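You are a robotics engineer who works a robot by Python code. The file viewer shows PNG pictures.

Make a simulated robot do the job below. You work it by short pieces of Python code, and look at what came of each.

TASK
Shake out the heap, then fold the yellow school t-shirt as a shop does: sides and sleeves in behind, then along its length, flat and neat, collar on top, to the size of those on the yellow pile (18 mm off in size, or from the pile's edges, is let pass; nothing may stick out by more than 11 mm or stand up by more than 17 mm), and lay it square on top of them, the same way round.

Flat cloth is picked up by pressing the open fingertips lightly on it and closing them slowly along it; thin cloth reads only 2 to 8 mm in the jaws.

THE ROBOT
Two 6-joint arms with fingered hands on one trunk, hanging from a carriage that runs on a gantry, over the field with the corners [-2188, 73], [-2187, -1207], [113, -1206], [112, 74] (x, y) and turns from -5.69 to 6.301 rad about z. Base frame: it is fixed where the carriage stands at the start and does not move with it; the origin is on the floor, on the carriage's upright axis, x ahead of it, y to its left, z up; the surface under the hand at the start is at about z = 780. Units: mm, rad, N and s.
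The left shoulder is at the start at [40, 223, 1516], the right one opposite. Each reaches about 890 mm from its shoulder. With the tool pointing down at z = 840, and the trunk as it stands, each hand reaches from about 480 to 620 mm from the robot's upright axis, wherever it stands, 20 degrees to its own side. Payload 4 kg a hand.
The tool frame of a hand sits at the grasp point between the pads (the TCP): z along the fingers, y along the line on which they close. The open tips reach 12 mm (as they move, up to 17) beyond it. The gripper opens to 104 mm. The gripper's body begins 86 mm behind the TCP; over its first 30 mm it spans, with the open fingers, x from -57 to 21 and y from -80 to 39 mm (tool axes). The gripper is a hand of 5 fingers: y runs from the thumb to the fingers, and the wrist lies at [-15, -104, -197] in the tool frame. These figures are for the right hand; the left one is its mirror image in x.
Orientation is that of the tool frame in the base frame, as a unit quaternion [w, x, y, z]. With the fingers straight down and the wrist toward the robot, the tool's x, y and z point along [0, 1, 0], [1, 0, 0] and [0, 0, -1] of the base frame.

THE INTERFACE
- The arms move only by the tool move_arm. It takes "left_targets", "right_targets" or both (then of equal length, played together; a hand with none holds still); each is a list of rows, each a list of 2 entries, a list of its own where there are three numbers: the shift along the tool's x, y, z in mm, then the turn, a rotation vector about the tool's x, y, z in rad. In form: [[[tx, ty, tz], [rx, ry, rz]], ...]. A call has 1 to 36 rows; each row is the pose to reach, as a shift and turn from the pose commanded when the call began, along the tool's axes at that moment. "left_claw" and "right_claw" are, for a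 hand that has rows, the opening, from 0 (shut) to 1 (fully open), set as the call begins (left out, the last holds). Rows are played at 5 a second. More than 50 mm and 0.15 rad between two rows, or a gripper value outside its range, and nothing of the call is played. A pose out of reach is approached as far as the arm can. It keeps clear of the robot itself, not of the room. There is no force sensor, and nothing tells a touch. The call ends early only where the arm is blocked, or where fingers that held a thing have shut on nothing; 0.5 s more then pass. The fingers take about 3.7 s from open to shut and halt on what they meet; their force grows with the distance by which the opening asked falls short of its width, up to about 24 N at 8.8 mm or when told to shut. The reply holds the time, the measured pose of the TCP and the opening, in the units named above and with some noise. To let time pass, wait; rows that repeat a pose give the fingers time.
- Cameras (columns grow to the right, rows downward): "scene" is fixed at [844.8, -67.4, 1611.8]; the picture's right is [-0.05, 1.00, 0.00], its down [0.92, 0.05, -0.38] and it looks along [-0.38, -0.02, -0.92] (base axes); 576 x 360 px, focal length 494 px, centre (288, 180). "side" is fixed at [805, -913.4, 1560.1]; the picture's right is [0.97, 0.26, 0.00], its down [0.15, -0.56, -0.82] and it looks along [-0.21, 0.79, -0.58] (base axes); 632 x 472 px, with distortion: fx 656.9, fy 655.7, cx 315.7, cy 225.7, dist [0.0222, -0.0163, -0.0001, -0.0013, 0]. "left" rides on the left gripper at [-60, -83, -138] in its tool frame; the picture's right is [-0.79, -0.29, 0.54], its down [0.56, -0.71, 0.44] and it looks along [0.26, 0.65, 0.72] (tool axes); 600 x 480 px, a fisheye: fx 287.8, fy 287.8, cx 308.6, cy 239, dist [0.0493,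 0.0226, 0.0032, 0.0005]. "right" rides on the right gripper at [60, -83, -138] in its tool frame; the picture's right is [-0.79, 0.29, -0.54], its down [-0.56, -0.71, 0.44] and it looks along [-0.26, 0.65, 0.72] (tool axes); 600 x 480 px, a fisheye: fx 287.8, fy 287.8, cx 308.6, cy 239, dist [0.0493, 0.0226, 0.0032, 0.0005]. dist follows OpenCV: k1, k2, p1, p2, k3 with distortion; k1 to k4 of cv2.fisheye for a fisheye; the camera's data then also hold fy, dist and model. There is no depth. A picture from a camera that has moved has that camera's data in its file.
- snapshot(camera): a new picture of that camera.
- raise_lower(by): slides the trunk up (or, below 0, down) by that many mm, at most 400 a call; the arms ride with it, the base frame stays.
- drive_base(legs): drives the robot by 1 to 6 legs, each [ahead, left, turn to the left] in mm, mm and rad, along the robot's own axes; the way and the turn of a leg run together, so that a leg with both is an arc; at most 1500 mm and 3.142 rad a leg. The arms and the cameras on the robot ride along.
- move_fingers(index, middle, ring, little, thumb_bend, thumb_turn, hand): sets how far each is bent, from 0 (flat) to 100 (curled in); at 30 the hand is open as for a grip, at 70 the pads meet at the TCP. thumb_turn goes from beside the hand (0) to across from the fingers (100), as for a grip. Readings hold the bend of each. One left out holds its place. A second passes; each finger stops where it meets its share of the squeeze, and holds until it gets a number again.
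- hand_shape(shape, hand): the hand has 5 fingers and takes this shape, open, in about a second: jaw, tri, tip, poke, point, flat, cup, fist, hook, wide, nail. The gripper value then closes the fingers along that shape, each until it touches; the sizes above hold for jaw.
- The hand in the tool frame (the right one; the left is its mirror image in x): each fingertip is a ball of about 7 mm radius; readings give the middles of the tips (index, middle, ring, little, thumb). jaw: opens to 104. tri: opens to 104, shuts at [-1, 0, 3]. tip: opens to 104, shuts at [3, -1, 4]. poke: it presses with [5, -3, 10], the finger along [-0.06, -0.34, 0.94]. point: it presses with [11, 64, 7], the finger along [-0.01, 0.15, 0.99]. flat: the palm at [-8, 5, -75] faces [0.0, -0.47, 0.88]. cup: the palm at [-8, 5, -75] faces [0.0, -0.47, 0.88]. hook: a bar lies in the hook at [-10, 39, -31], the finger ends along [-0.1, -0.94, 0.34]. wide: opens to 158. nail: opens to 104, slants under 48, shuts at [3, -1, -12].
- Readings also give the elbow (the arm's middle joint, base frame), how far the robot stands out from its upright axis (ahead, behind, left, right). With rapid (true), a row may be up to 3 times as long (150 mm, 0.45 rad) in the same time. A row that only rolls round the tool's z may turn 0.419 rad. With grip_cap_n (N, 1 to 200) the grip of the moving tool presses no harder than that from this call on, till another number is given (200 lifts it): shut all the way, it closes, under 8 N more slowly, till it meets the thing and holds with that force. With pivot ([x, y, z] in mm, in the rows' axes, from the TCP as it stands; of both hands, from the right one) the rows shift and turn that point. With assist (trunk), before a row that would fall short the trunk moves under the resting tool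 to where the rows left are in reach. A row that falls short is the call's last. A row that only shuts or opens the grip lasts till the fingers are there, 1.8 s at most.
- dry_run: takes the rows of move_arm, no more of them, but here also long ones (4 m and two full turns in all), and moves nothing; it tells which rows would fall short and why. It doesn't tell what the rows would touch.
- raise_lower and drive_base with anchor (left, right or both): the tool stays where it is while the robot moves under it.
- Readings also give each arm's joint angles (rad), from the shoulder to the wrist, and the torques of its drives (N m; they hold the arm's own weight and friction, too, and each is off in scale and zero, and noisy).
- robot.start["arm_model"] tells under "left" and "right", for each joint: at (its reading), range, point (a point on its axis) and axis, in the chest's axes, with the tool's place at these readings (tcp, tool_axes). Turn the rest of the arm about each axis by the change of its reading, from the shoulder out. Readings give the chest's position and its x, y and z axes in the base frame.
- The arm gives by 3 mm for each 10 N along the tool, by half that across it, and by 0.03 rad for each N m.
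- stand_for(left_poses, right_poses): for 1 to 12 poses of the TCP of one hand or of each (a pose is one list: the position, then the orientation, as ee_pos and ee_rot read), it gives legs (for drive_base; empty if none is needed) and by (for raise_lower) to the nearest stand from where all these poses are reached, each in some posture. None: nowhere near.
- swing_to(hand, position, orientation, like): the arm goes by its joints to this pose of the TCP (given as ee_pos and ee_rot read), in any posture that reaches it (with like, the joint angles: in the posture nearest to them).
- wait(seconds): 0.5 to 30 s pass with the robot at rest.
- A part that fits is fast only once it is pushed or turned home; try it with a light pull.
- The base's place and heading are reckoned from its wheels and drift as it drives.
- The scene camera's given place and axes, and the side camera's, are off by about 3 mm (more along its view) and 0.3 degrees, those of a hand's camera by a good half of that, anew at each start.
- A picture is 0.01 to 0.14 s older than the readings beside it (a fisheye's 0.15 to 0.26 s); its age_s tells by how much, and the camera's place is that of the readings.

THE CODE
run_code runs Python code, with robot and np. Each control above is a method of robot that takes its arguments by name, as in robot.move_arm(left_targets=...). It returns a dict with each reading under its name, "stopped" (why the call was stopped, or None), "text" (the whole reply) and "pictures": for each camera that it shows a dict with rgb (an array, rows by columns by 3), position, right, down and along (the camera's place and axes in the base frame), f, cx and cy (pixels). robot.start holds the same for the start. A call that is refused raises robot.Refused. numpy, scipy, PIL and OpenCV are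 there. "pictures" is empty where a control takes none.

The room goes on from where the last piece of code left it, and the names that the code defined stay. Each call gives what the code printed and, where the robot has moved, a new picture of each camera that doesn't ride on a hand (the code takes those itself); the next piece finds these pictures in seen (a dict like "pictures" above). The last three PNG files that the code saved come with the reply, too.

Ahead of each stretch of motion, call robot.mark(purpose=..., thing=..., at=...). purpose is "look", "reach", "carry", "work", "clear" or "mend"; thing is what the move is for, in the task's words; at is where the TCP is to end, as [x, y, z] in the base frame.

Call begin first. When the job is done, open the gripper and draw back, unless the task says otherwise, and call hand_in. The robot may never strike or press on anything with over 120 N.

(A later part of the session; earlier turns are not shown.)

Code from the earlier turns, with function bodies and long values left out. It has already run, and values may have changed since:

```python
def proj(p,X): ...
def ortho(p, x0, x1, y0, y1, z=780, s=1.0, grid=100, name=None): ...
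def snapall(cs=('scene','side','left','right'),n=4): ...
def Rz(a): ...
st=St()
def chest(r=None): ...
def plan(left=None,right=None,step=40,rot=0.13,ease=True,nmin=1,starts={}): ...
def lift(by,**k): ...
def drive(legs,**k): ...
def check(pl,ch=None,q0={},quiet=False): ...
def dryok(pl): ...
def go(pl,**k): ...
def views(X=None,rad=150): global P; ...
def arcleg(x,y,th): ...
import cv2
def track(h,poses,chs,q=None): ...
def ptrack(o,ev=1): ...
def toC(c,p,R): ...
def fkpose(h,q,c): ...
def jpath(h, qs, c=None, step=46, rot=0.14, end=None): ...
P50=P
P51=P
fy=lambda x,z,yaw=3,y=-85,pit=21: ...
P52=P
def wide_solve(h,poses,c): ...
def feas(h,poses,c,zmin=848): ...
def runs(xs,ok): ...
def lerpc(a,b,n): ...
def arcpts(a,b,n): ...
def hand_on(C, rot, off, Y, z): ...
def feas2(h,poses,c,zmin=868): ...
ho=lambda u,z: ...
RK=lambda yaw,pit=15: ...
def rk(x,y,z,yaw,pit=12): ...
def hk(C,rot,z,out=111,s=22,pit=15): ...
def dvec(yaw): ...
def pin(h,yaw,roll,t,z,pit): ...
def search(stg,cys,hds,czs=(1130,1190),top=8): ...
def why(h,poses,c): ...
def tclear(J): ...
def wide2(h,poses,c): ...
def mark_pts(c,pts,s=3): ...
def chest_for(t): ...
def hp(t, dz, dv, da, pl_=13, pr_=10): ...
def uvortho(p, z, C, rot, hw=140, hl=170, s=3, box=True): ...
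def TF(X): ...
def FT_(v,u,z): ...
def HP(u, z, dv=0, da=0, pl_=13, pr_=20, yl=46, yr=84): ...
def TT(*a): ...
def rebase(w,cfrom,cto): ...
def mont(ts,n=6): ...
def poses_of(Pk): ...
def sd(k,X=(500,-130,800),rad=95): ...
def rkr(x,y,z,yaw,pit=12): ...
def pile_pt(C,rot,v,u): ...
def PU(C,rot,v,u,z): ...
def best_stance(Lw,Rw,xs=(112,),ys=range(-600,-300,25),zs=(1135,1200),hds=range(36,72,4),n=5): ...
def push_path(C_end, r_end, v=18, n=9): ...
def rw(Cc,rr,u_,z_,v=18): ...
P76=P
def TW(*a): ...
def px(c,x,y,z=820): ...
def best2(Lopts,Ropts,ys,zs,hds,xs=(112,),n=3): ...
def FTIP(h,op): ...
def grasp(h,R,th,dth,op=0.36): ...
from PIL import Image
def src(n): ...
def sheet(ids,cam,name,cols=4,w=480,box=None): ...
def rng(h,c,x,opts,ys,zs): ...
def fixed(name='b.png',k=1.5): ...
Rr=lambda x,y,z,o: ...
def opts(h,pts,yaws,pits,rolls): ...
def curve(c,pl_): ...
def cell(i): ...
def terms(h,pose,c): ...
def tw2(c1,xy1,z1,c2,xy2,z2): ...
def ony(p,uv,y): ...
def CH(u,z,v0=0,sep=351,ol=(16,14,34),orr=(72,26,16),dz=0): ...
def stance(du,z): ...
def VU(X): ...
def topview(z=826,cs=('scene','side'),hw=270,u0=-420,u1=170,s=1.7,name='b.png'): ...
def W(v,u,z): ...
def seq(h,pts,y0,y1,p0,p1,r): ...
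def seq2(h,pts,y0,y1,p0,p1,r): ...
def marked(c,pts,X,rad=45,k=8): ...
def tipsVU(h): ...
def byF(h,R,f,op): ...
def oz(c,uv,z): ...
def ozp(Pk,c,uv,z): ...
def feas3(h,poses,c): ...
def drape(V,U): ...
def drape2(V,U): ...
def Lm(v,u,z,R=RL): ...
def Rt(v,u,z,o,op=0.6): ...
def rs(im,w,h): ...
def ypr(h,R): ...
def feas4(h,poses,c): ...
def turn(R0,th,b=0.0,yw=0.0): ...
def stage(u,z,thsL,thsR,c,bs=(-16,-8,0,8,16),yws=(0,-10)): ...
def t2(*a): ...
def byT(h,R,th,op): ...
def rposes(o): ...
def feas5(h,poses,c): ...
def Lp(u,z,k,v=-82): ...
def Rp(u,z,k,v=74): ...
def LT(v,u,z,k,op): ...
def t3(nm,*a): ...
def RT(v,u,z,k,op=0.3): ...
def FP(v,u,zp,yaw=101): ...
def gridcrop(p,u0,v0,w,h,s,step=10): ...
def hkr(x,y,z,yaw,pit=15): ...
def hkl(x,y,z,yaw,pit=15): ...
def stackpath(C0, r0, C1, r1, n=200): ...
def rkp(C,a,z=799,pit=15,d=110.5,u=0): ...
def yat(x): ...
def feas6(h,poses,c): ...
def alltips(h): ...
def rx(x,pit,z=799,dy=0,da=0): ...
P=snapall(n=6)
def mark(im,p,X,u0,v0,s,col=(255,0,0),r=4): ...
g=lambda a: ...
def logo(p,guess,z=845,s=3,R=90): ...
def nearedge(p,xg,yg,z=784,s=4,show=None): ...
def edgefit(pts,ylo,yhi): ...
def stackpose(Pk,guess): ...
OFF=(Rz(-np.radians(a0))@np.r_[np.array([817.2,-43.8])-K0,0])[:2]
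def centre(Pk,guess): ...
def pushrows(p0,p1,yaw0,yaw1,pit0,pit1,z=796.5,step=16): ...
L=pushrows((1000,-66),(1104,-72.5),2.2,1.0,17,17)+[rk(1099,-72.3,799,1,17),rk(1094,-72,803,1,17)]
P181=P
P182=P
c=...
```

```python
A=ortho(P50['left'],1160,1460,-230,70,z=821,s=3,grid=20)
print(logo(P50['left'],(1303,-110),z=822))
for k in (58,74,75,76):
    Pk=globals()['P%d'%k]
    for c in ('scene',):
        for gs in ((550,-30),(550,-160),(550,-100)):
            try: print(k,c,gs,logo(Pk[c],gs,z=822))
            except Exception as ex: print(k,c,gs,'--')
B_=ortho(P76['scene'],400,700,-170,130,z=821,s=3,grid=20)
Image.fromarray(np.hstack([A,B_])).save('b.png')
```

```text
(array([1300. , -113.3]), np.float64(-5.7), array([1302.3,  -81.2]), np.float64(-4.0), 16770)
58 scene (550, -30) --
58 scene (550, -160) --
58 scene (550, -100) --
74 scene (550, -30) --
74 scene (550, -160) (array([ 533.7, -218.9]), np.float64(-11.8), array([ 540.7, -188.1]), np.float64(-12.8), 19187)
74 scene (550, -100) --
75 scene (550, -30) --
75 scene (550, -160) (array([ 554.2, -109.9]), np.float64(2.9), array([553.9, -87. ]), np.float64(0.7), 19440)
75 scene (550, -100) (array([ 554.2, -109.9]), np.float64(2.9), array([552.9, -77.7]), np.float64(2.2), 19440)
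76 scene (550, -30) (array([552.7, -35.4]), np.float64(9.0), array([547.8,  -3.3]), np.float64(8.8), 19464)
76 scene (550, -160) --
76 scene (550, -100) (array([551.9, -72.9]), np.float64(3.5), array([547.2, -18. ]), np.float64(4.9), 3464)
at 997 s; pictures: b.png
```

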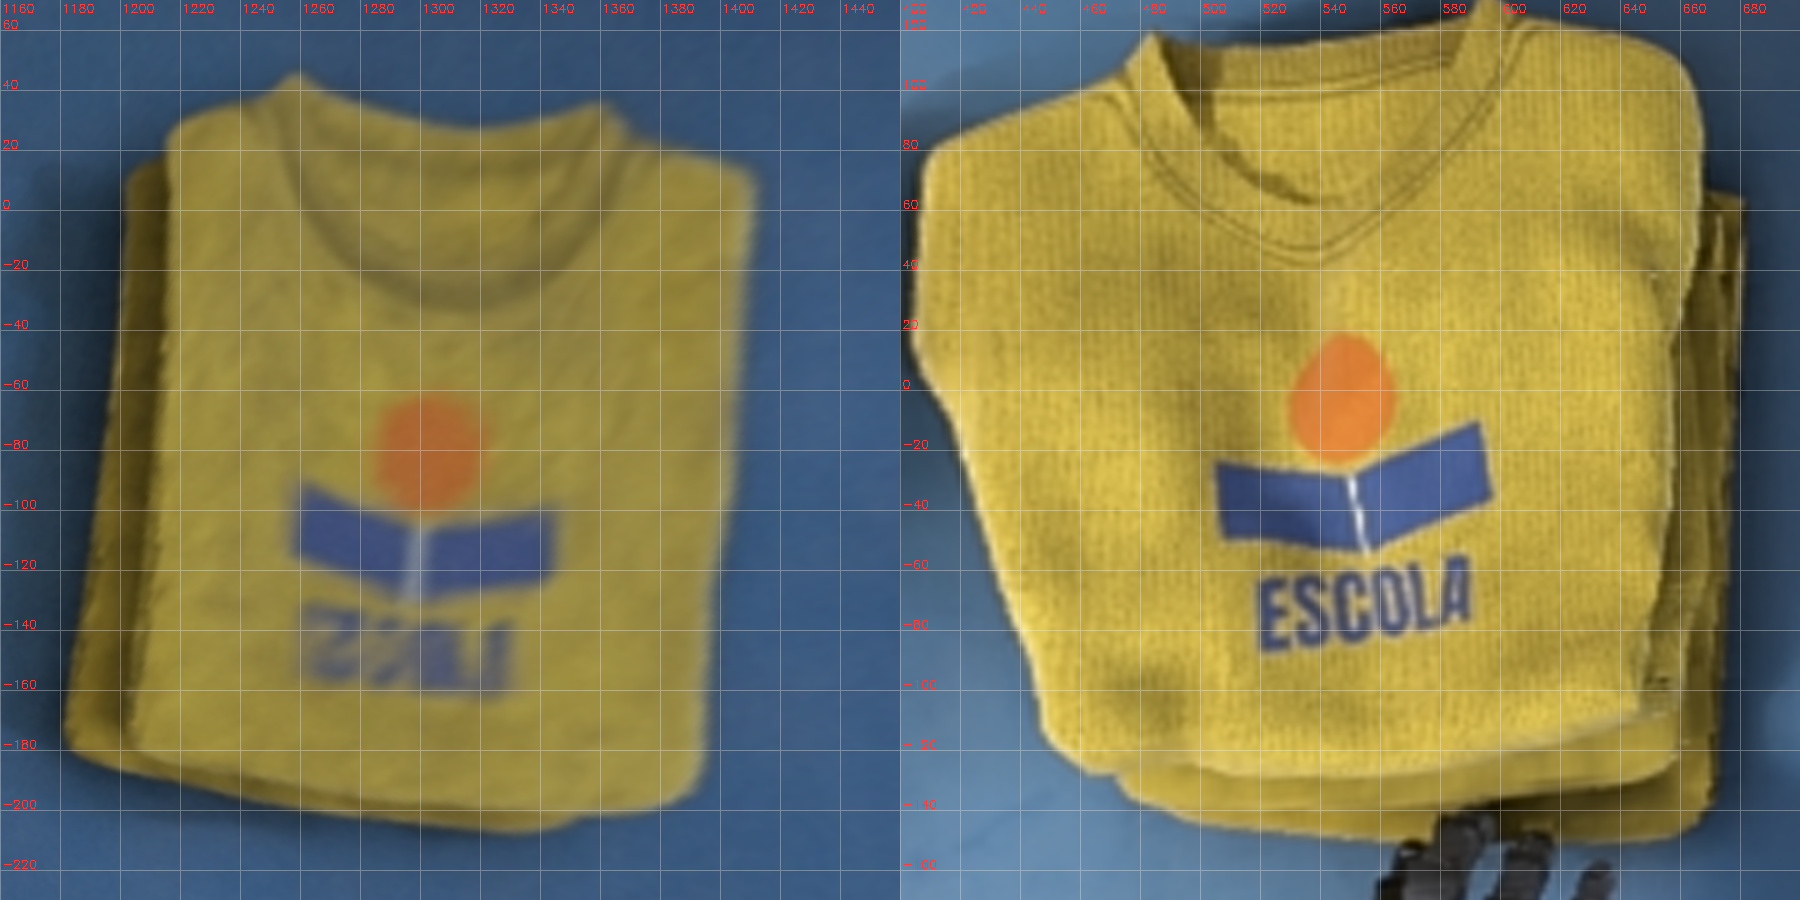

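```python
c=chest()
L=[rk(1099,-72.3,798.5,1,17),rk(1104,-72.4,797,1,17)]+pushrows((1104,-72.4),(1186,-74.3),1,0,17,23,z=797,step=14)
check(dict(left=L)); q=st.qend['left']; print(dryok(dict(left=L)))
for cy,hd in ((-62,-66),(-62,-68),(-50,-68),(-45,-66)):
    cc=(112,cy,c[2],np.radians(hd)); print('==',cy,hd)
    chs=arcpts(c,cc,4); o=track('left',[rk(1178,-74.2,801,0,23)]*4,chs,q=q); ptrack(o[-1:])
    ps=[rk(x,-75,797,0,p) for x,p in ((1190,24),(1200,26),(1207,28),(1212,29))]
    ptrack(track('left',ps,[cc]*4,q=o[-1][0]))
L2=L+[rk(1195,-74.6,797,0,27),rk(1201,-74.8,797,0,29)]
print(dryok(dict(left=L2)),dryok(dict(left=L2+[rk(1207,-75,797,0,31)])))
```

```text
left n 9 maxerr 0.0  body 1.21@5 lim 0.52 |q5| 0.64 dq 0.15 elb y<103 z>870 wr y<-68 z>917 end [ 0.85  0.86  0.55  0.   -0.64  0.69]
True
== -62 -66
  q [ 0.42  1.07  0.86  0.23 -0.74  0.93] e 0.0 body 1.30 elb [647  29 892] wr [948 -68 921]
  q [ 0.55  1.02  0.71  0.16 -0.66  0.85] e 0.0 body 1.30 elb [649   1 894] wr [958 -69 913]
  q [ 0.66  0.99  0.58  0.07 -0.57  0.82] e 0.0 body 1.30 elb [651 -19 899] wr [964 -69 905]
  q [ 0.74  0.96  0.46 -0.02 -0.47  0.83] e 0.0 body 1.31 elb [653 -35 906] wr [968 -69 897]
  q [ 0.86  0.94  0.31 -0.13 -0.37  0.83] e 0.0 body 1.32 elb [657 -53 921] wr [971 -69 893]
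== -62 -68
  q [ 0.26  1.16  0.9   0.3  -0.72  1.04] e 0.0 body 1.35 elb [650  43 904] wr [948 -68 921]
  q [ 0.42  1.09  0.76  0.23 -0.66  0.93] e 0.0 body 1.32 elb [651  14 898] wr [958 -69 913]
  q [ 0.53  1.05  0.64  0.14 -0.58  0.89] e 0.0 body 1.32 elb [653  -8 898] wr [964 -69 905]
  q [ 0.61  1.02  0.53  0.05 -0.49  0.89] e 0.0 body 1.32 elb [654 -24 901] wr [968 -69 897]
  q [ 0.71  1.    0.42 -0.02 -0.42  0.87] e 0.0 body 1.33 elb [656 -40 909] wr [971 -69 893]
== -50 -68
  q [ 0.33  1.12  0.88  0.26 -0.74  1.  ] e 0.0 body 1.33 elb [650  40 898] wr [948 -68 921]
  q [ 0.48  1.06  0.74  0.18 -0.67  0.91] e 0.0 body 1.31 elb [651  12 895] wr [958 -69 913]
  q [ 0.59  1.02  0.61  0.1  -0.58  0.88] e 0.0 body 1.31 elb [653  -9 898] wr [964 -69 905]
  q [ 0.67  1.    0.5   0.   -0.49  0.89] e 0.0 body 1.31 elb [654 -25 903] wr [968 -69 897]
  q [ 0.77  0.98  0.37 -0.08 -0.4   0.88] e 0.0 body 1.33 elb [657 -42 914] wr [971 -69 893]
== -45 -66
  q [ 0.5   1.03  0.82  0.17 -0.75  0.9 ] e 0.0 body 1.28 elb [647  26 889] wr [948 -68 921]
  q [ 0.63  0.98  0.67  0.1  -0.67  0.83] e 0.0 body 1.28 elb [649   0 894] wr [958 -69 913]
  q [ 0.73  0.95  0.53  0.   -0.56  0.82] e 0.0 body 1.29 elb [651 -20 902] wr [964 -69 905]
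  q [ 0.83  0.93  0.39 -0.11 -0.45  0.84] e 0.0 body 1.30 elb [654 -36 913] wr [968 -69 897]
  q [ 0.99  0.91  0.15 -0.3  -0.3   0.9 ] e 0.9 body 1.31 elb [659 -57 940] wr [970 -69 893]
DRY left row 12 (row 12: the arm is stretched; short by 6.0 mm and 0.017 rad; the last pose is in reach with the trunk moved by -50.0 mm; with assist the robot looks for a place from which the rows are in reach)
True False
at 997 s; pictures: scene, side
```

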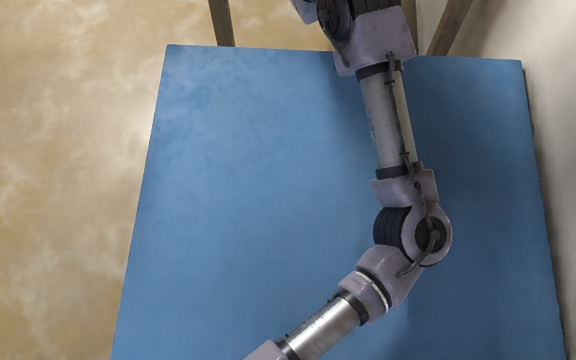

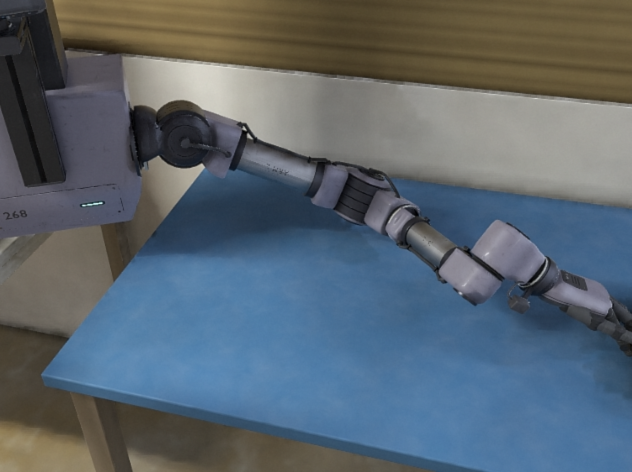

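```python
L=[rk(1099,-72.3,798.5,1,17),rk(1104,-72.4,797,1,17)]+pushrows((1104,-72.4),(1184,-74.3),1,0,17,23,z=797,step=14)+[rk(1178,-74.2,800,0,23)]
robot.mark(purpose='carry',thing='yellow pile with the folded t-shirt: back to its place',at=[float(x) for x in rk(1207,-75,797,0,27)[0]])
r=go(dict(left=L)); print(alltips('left').round(1))
r=drive([arcleg(111.8,-66,np.radians(-68))],anchor='left'); print(alltips('left').round(1))
views(); P183=P
centre(P,(1288,-76))
Image.fromarray(np.hstack([g(ortho(Pk['left'],1160,1320,-240,100,z=784,s=3,grid=20)) for Pk in (P51,P183)])).save('b.png')
```

```text
left n 10 maxerr 0.0  body 1.21@5 lim 0.55 |q5| 0.66 dq 0.14 elb y<103 z>870 wr y<-68 z>917 end [ 0.75  0.88  0.69  0.04 -0.71  0.74]
t 999.6 stopped None chest [ 109.4    -62.4   1030.4     -1.056]
  left [1121.9  -87.   781. ] err [-0.3  0.4 -0.4] rot err 0.009 w 42.9 q [ 0.75  0.88  0.    0.68  0.04 -0.71  0.74] elb [639.0, -8.0, 891.0]
  right [ 337.3 -669.2 1158.5] err [-0.1  0.3 -0.3] rot err 0.000 w 47.1 q [ 1.16  0.04  0.    1.76  0.92 -1.48 -0.16] elb [83.0, -499.0, 921.0]
[[1175.4  -94.3  800.7]
 [1174.6  -73.6  797.7]
 [1176.9  -52.3  803.4]
 [1167.2  -25.7  820.5]
 [1157.3 -119.4  849.1]]
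t 1001.4 stopped None chest [ 111.4    -66.    1030.4     -1.187]
  left [1121.7  -87.4  780.7] err [0. 0. 0.] rot err 0.000 w 42.2 q [ 0.24  1.16  0.    0.9   0.31 -0.72  1.05] elb [650.0, 41.0, 906.0]
  right [ 257.8 -697.5 1158.4] err [0. 0. 0.] rot err 0.000 w 47.1 q [ 1.16  0.04  0.    1.76  0.92 -1.48 -0.16] elb [29.0, -496.0, 921.0]
[[1177.5  -94.2  801.5]
 [1174.4  -74.   797.5]
 [1176.6  -52.7  803.4]
 [1166.8  -26.3  820.7]
 [1156.9 -118.9  848.7]]
left cam: centre [1283.  -74.] near-edge rot -4.3
at 1001 s; pictures: scene, side, a.png, b.png
```

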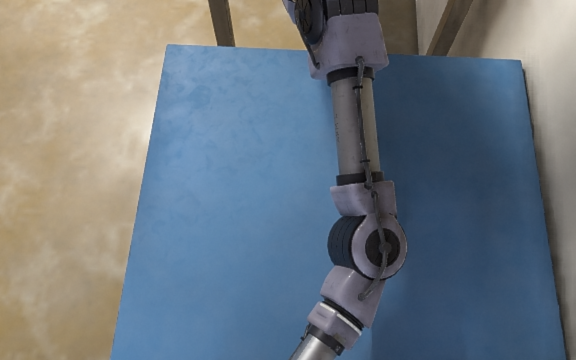

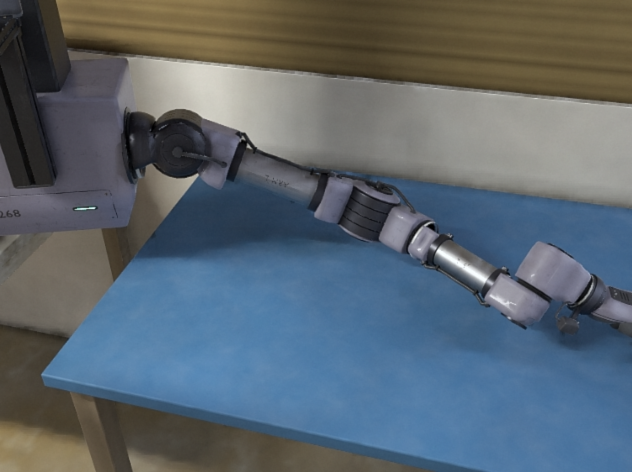

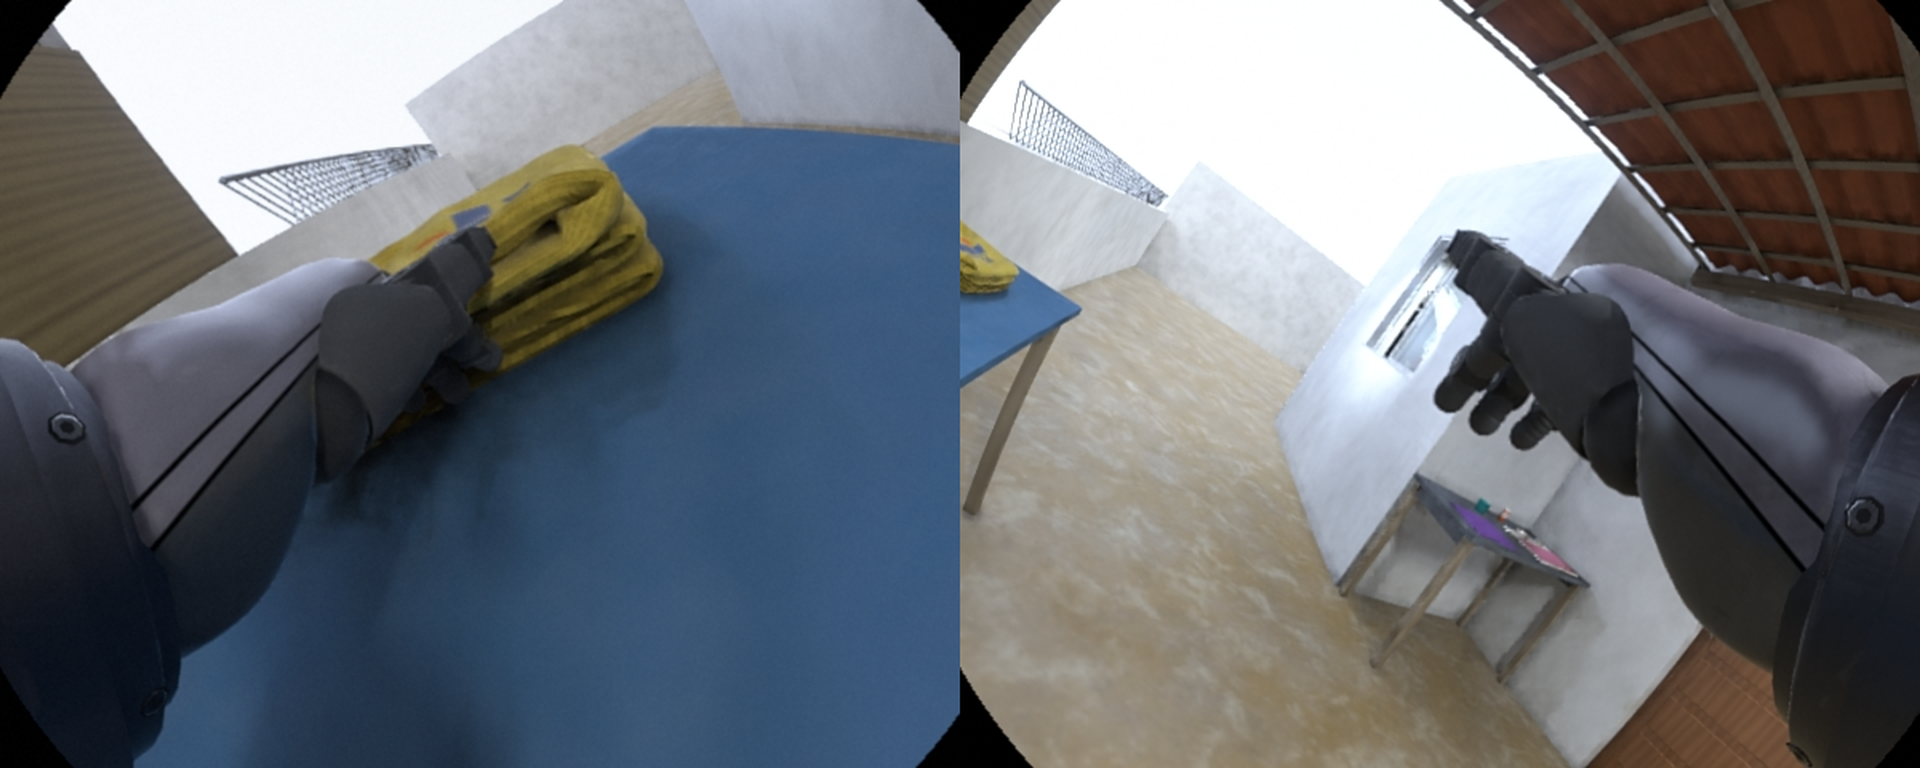

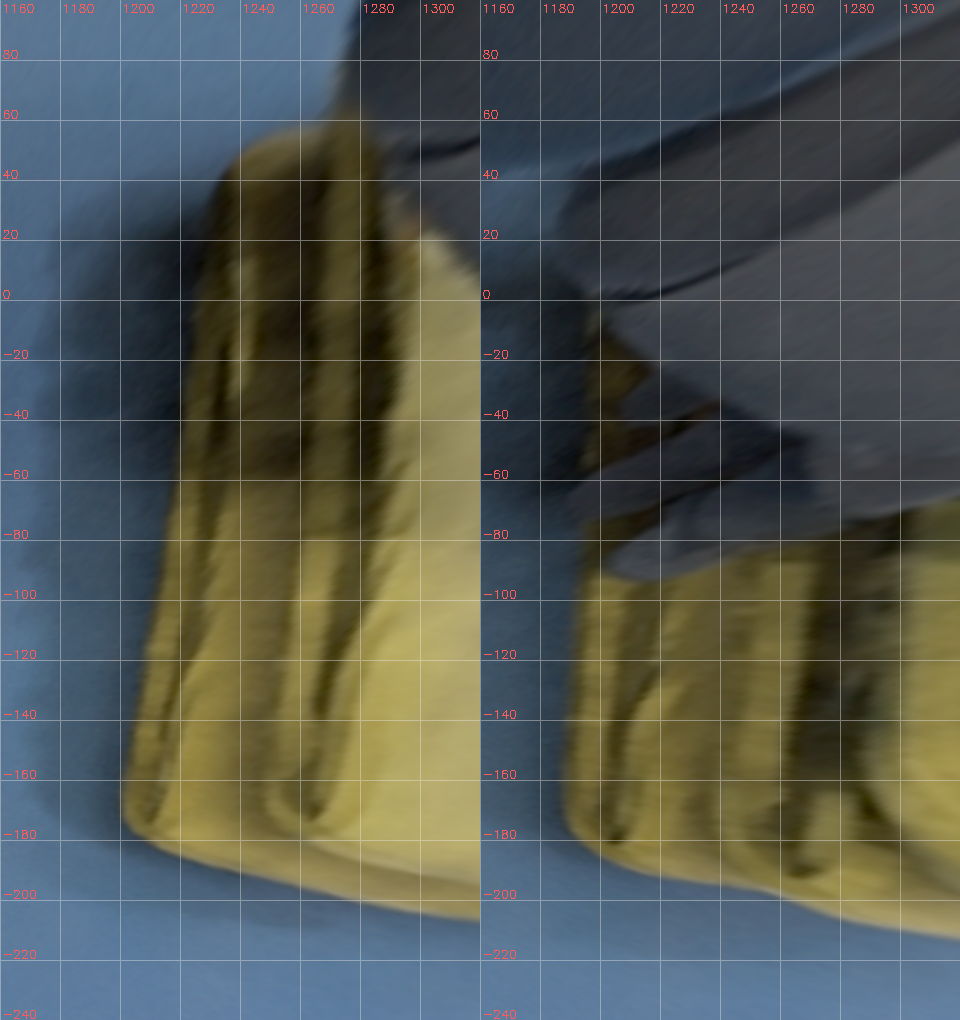

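```python
L=[rk(1183,-74.3,798,0,23.5),rk(1189,-74.4,797,-0.2,24.5),rk(1196,-74.5,797,-0.4,25.5),rk(1203,-74.6,797,-0.5,27),rk(1208,-74.7,797,-0.6,28),rk(1209.5,-74.7,797,-0.6,28.3),rk(1209.5,-74.7,797,-0.6,28.3)]
ok=dryok(dict(left=L)); print(ok)
if ok:
    robot.mark(purpose='carry',thing='yellow pile with the folded t-shirt: back to its place',at=[float(x) for x in L[-1][0]])
    r=go(dict(left=L)); print(alltips('left').round(1))
    views(); P184=P
    centre(P,(1310,-76))
    Image.fromarray(np.hstack([g(ortho(Pk['left'],1160,1320,-240,100,z=784,s=3,grid=20)) for Pk in (P51,P184)])).save('b.png')
```

```text
True
left n 7 maxerr 0.0  body 1.32@3 lim 0.46 |q5| 0.46 dq 0.09 elb y<30 z>898 wr y<-66 z>896 end [ 0.64  1.02  0.49  0.07 -0.46  0.85]
t 1003.8 stopped None chest [ 111.8    -66.    1030.4     -1.187]
  left [1156.4  -86.8  774.4] err [0.9 0.4 1.1] rot err 0.005 w 42.2 q [ 0.63  1.03  0.    0.5   0.06 -0.46  0.86] elb [655.0, -30.0, 904.0]
  right [ 258.3 -697.5 1158.6] err [0.5 0.  0.2] rot err 0.002 w 47.1 q [ 1.16  0.04  0.    1.76  0.92 -1.48 -0.16] elb [29.0, -496.0, 921.0]
[[1209.8  -94.4  800.6]
 [1207.4  -74.2  796.3]
 [1209.3  -53.   802.4]
 [1198.3  -26.4  818.7]
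 [1184.3 -118.9  845.5]]
left cam: centre [1316.5  -72.6] near-edge rot -3.0
at 1004 s; pictures: scene, side, a.png, b.png
```

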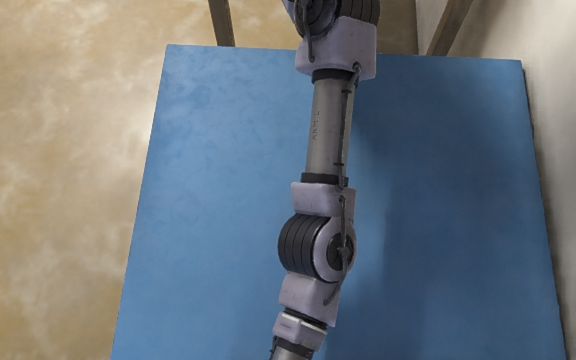

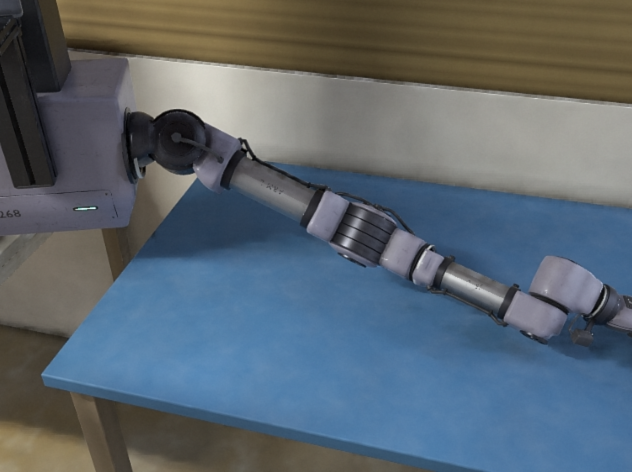

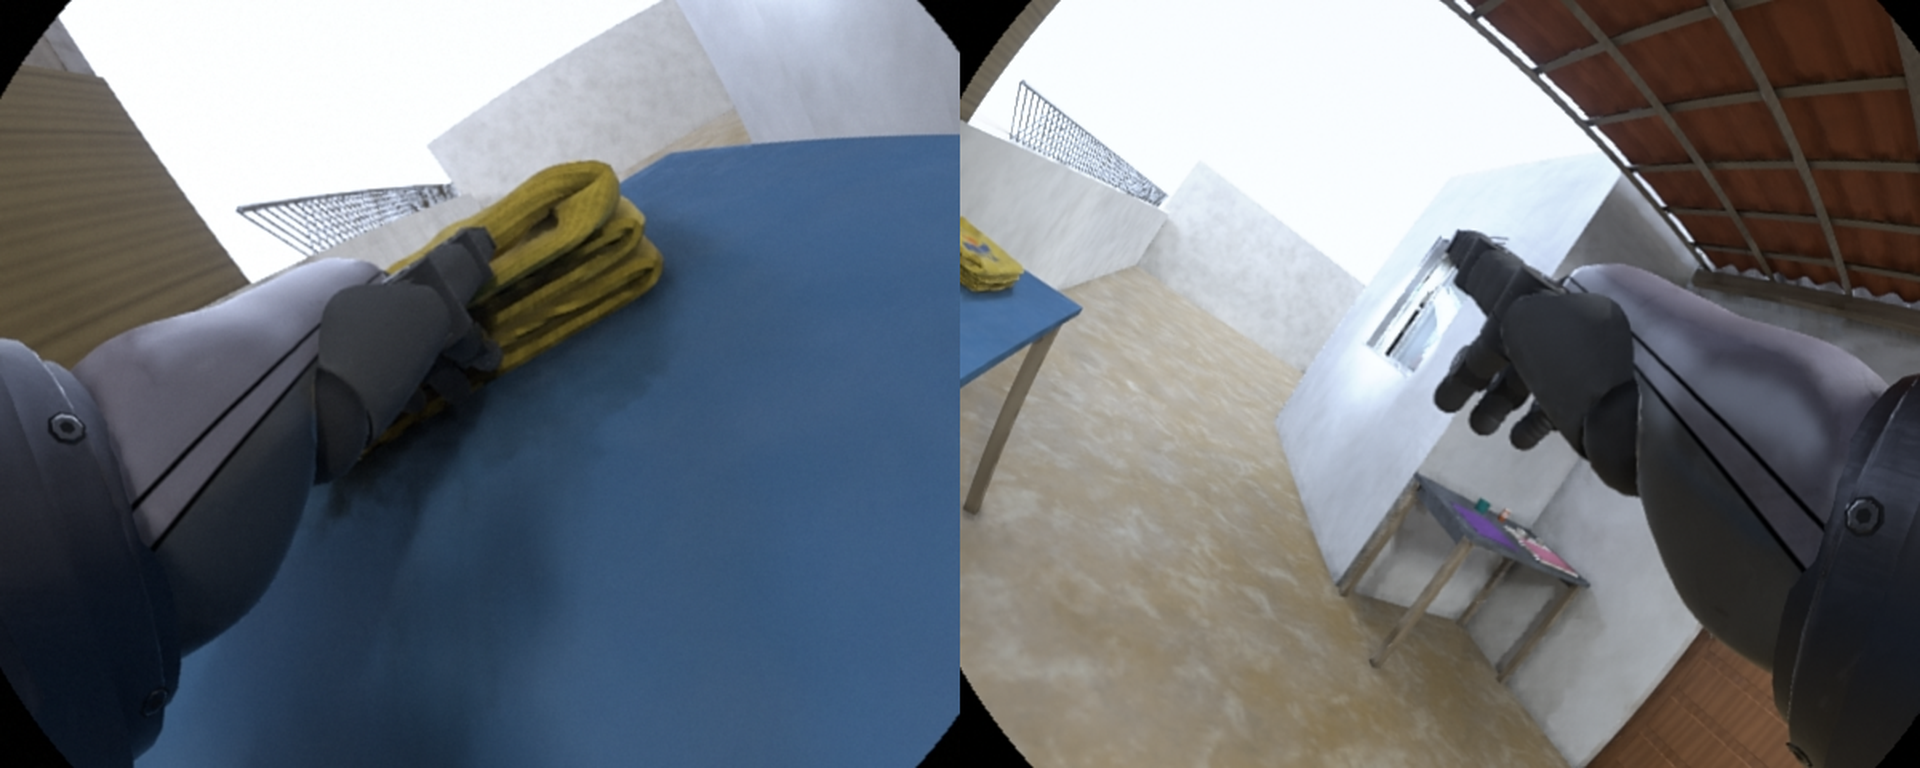

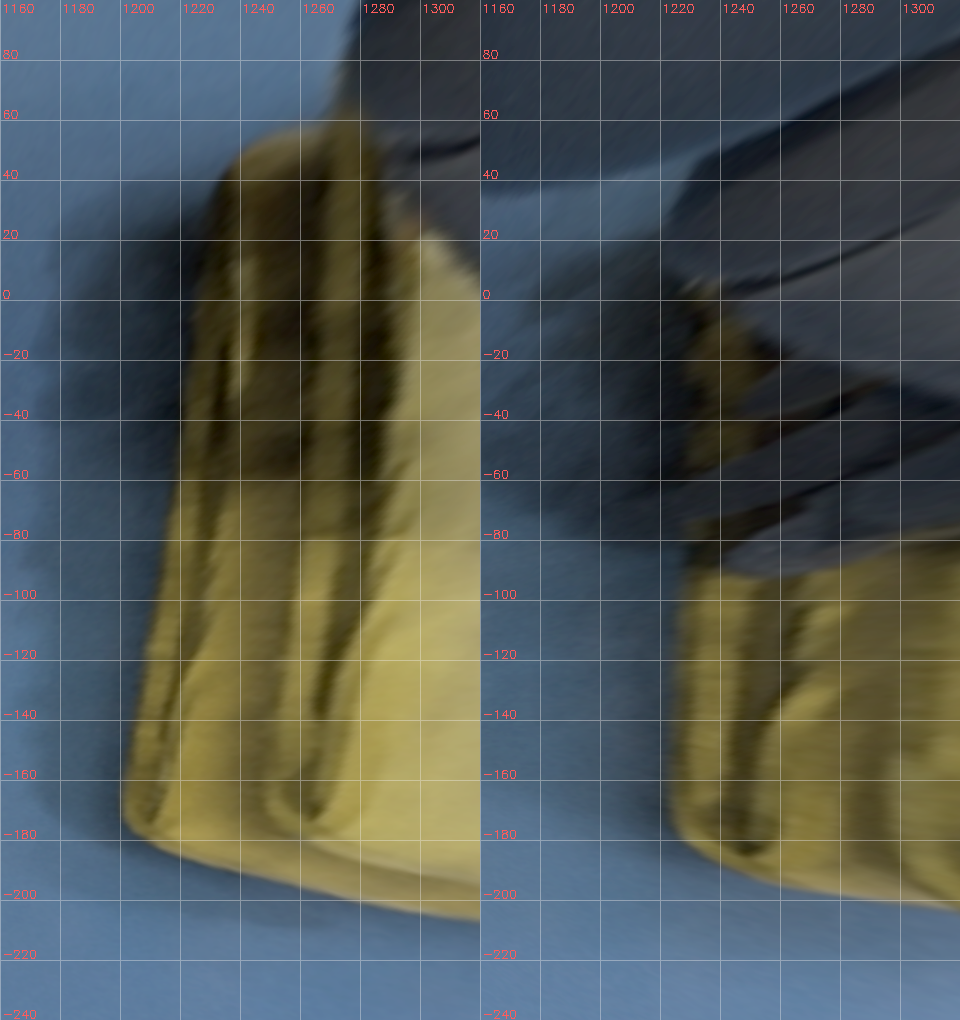

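```python
L=plan(left=[rk(1196,-75,802,-0.6,26),rk(1182,-78,835,-0.6,20),rk(1172,-82,880,0,12)],step=25,rot=0.1)
robot.mark(purpose='clear',thing='yellow pile with the folded t-shirt',at=[float(x) for x in L['left'][-1][0]+[0,0,200]])
r=go(L)
views(); P185=P
r=lift(200)
views(); P=snapall(n=6); P186=P
print(P['left']['position']); print(logo(P['left'],(1310,-100),z=845))
Image.fromarray(np.hstack([ortho(P50['left'],1160,1460,-230,90,z=821,s=3,grid=20),ortho(P['left'],1160,1460,-230,90,z=843,s=3,grid=20)])).save('b.png')
Image.fromarray(np.hstack([g(gridcrop(P185['left'],220,90,250,250,3.6 and 3)),g(gridcrop(P['left'],240,170,250,250,3))])).resize((2000,1000),Image.LANCZOS).save('c.png')
```

```text
left n 6 maxerr 0.0  body 1.32@0 lim 0.64 |q5| 0.57 dq 0.18 elb y<28 z>898 wr y<-66 z>905 end [ 0.78  1.15  0.79  0.38 -1.09  0.57]
t 1005.5 stopped None chest [ 111.8    -66.    1030.4     -1.187]
  left [1113.6  -95.   873. ] err [-0.1  0.3  0.5] rot err 0.006 w 42.2 q [ 0.77  1.15  0.    0.8   0.39 -1.09  0.57] elb [670.0, -13.0, 951.0]
  right [ 258.3 -697.4 1158.5] err [0.5 0.1 0.1] rot err 0.002 w 47.1 q [ 1.16  0.04  0.    1.76  0.92 -1.48 -0.16] elb [29.0, -496.0, 921.0]
t 1008.6 stopped None chest [ 111.9    -66.1   1229.8     -1.187]
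  left [1114.1  -94.9 1072.6] err [0. 0. 0.] rot err 0.000 w 42.2 q [ 0.78  1.15  0.    0.8   0.39 -1.09  0.57] elb [670.0, -14.0, 1150.0]
  right [ 258.4 -697.3 1357.9] err [0. 0. 0.] rot err 0.000 w 47.1 q [ 1.16  0.04  0.    1.76  0.92 -1.48 -0.16] elb [29.0, -496.0, 1120.0]
[1005.9 -151.2 1196. ]
(array([1310.3, -109.2]), np.float64(-8.6), array([1317.9,  -77.7]), np.float64(-13.5), 20112)
at 1009 s; pictures: scene, side, a.png, b.png, c.png
```

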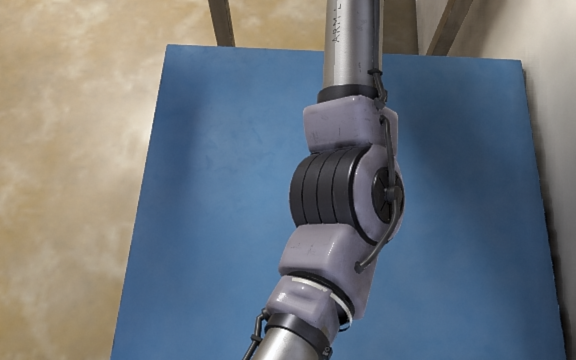

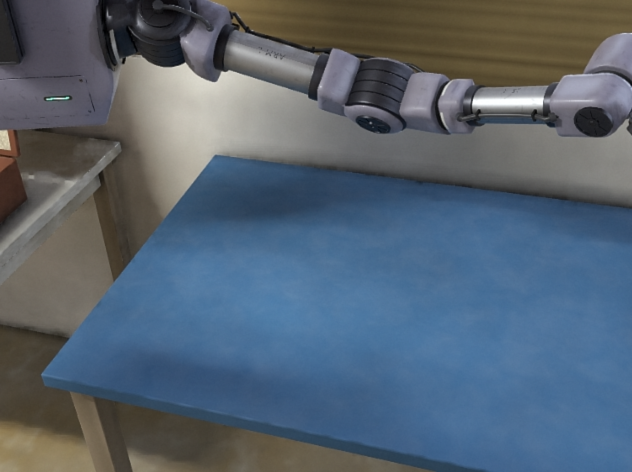

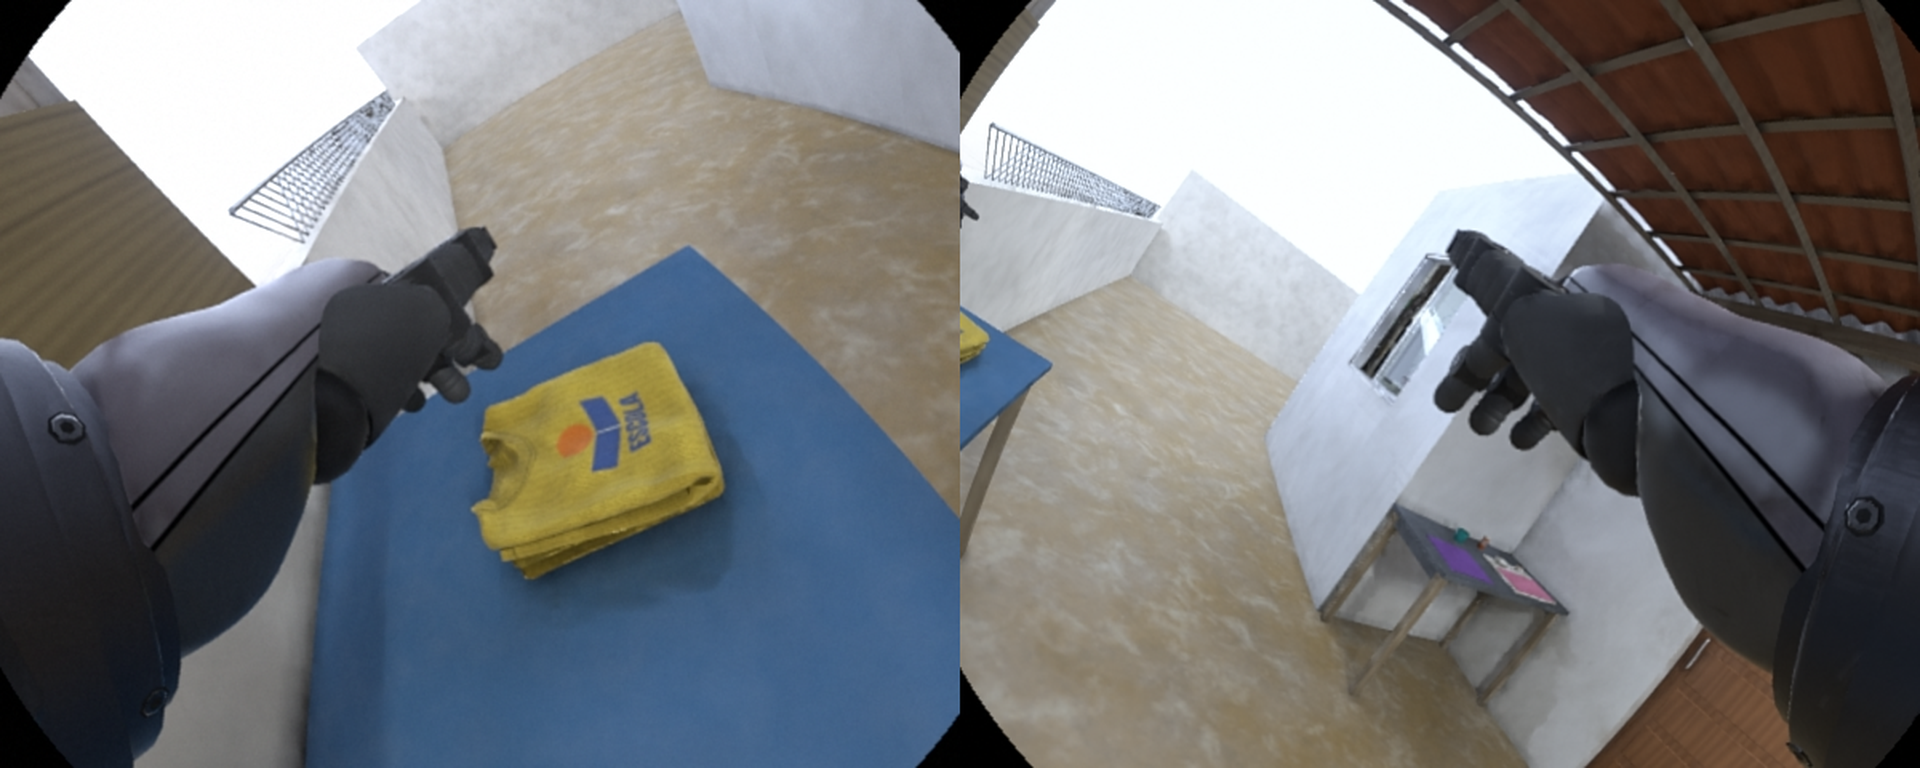

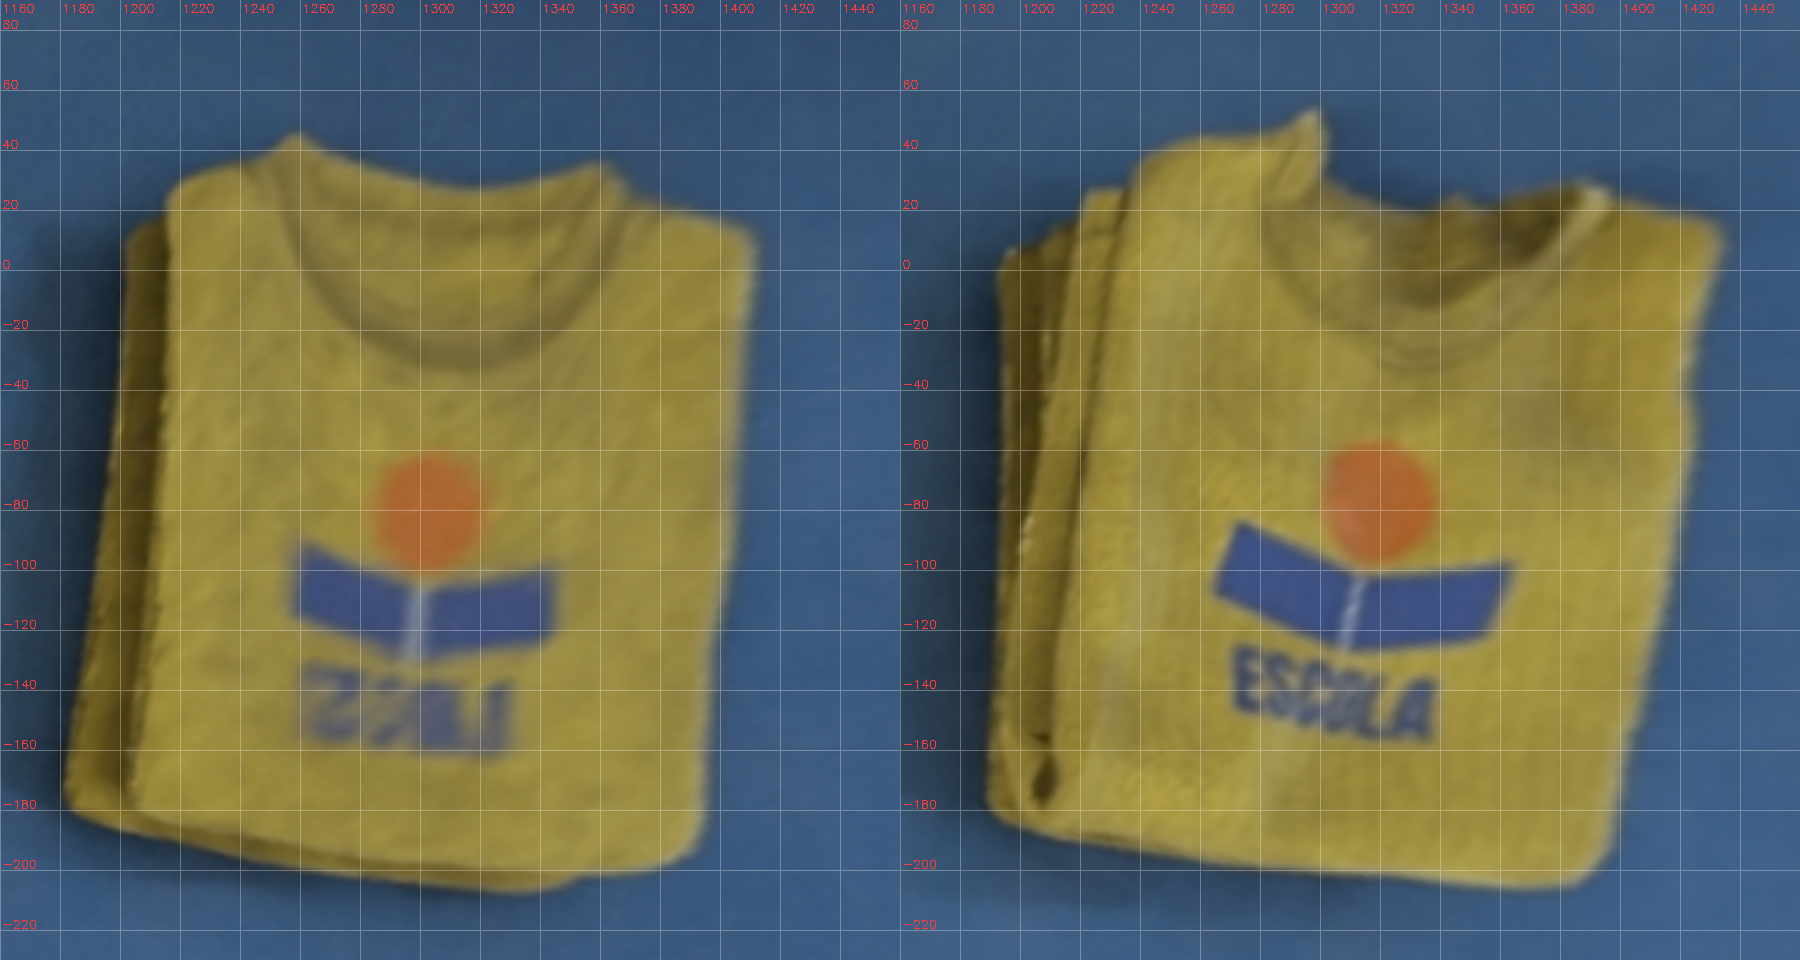

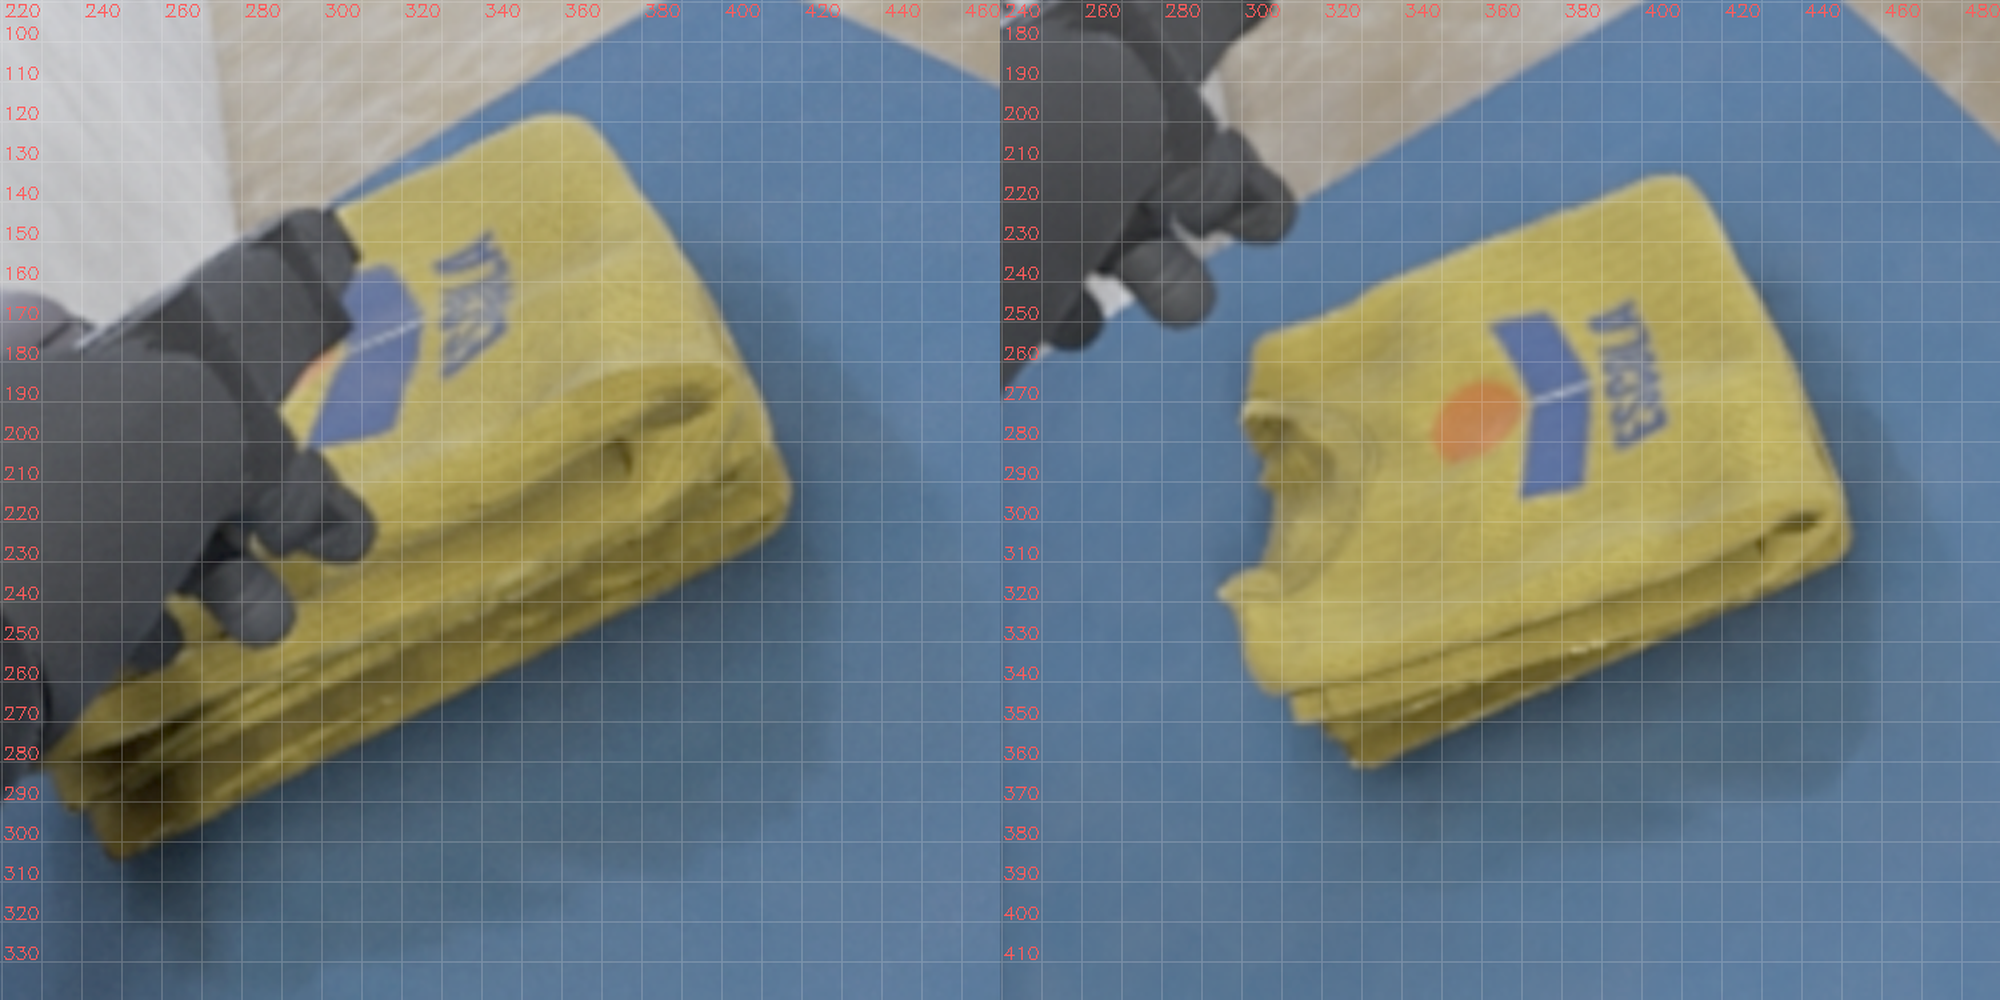

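```python
print(P185['left']['position'],P186['left']['position'],P184['left']['position'])
def vert(p,xp,y0=-220,y1=70,z0=775,z1=870,s=5):
    ys=np.arange(y1,y0,-1/s); zs=np.arange(z1,z0,-1/s); Y,Z=np.meshgrid(ys,zs)
    Wd=np.stack([xp(Y),Y,Z],-1); uv=proj(p,Wd).astype(np.float32); im=g(cv2.remap(p['rgb'],uv[...,0],uv[...,1],cv2.INTER_CUBIC)); ov=im.copy()
    for y in range(-220,y1,20): cv2.line(ov,(int((y1-y)*s),0),(int((y1-y)*s),im.shape[0]),(255,255,255),1)
    for z in range(780,z1,10): cv2.line(ov,(0,int((z1-z)*s)),(im.shape[1],int((z1-z)*s)),(255,255,255),1)
    im=cv2.addWeighted(ov,0.2,im,0.8,0)
    for y in range(-220,y1,20): cv2.putText(im,str(y),(int((y1-y)*s)+2,12),0,0.4,(255,40,40),1)
    for z in range(780,z1,10): cv2.putText(im,str(z),(2,int((z1-z)*s)-2),0,0.4,(255,40,40),1)
    return im
xp=lambda Y:1218+0*Y
Image.fromarray(np.vstack([vert(Pk['left'],xp) for Pk in (P184,P185,P186)])).save('b.png')
```

```text
[1005.5 -151.2  996.5] [1005.9 -151.2 1196. ] [1018.  -144.2  861.2]
at 1009 s; pictures: b.png
```

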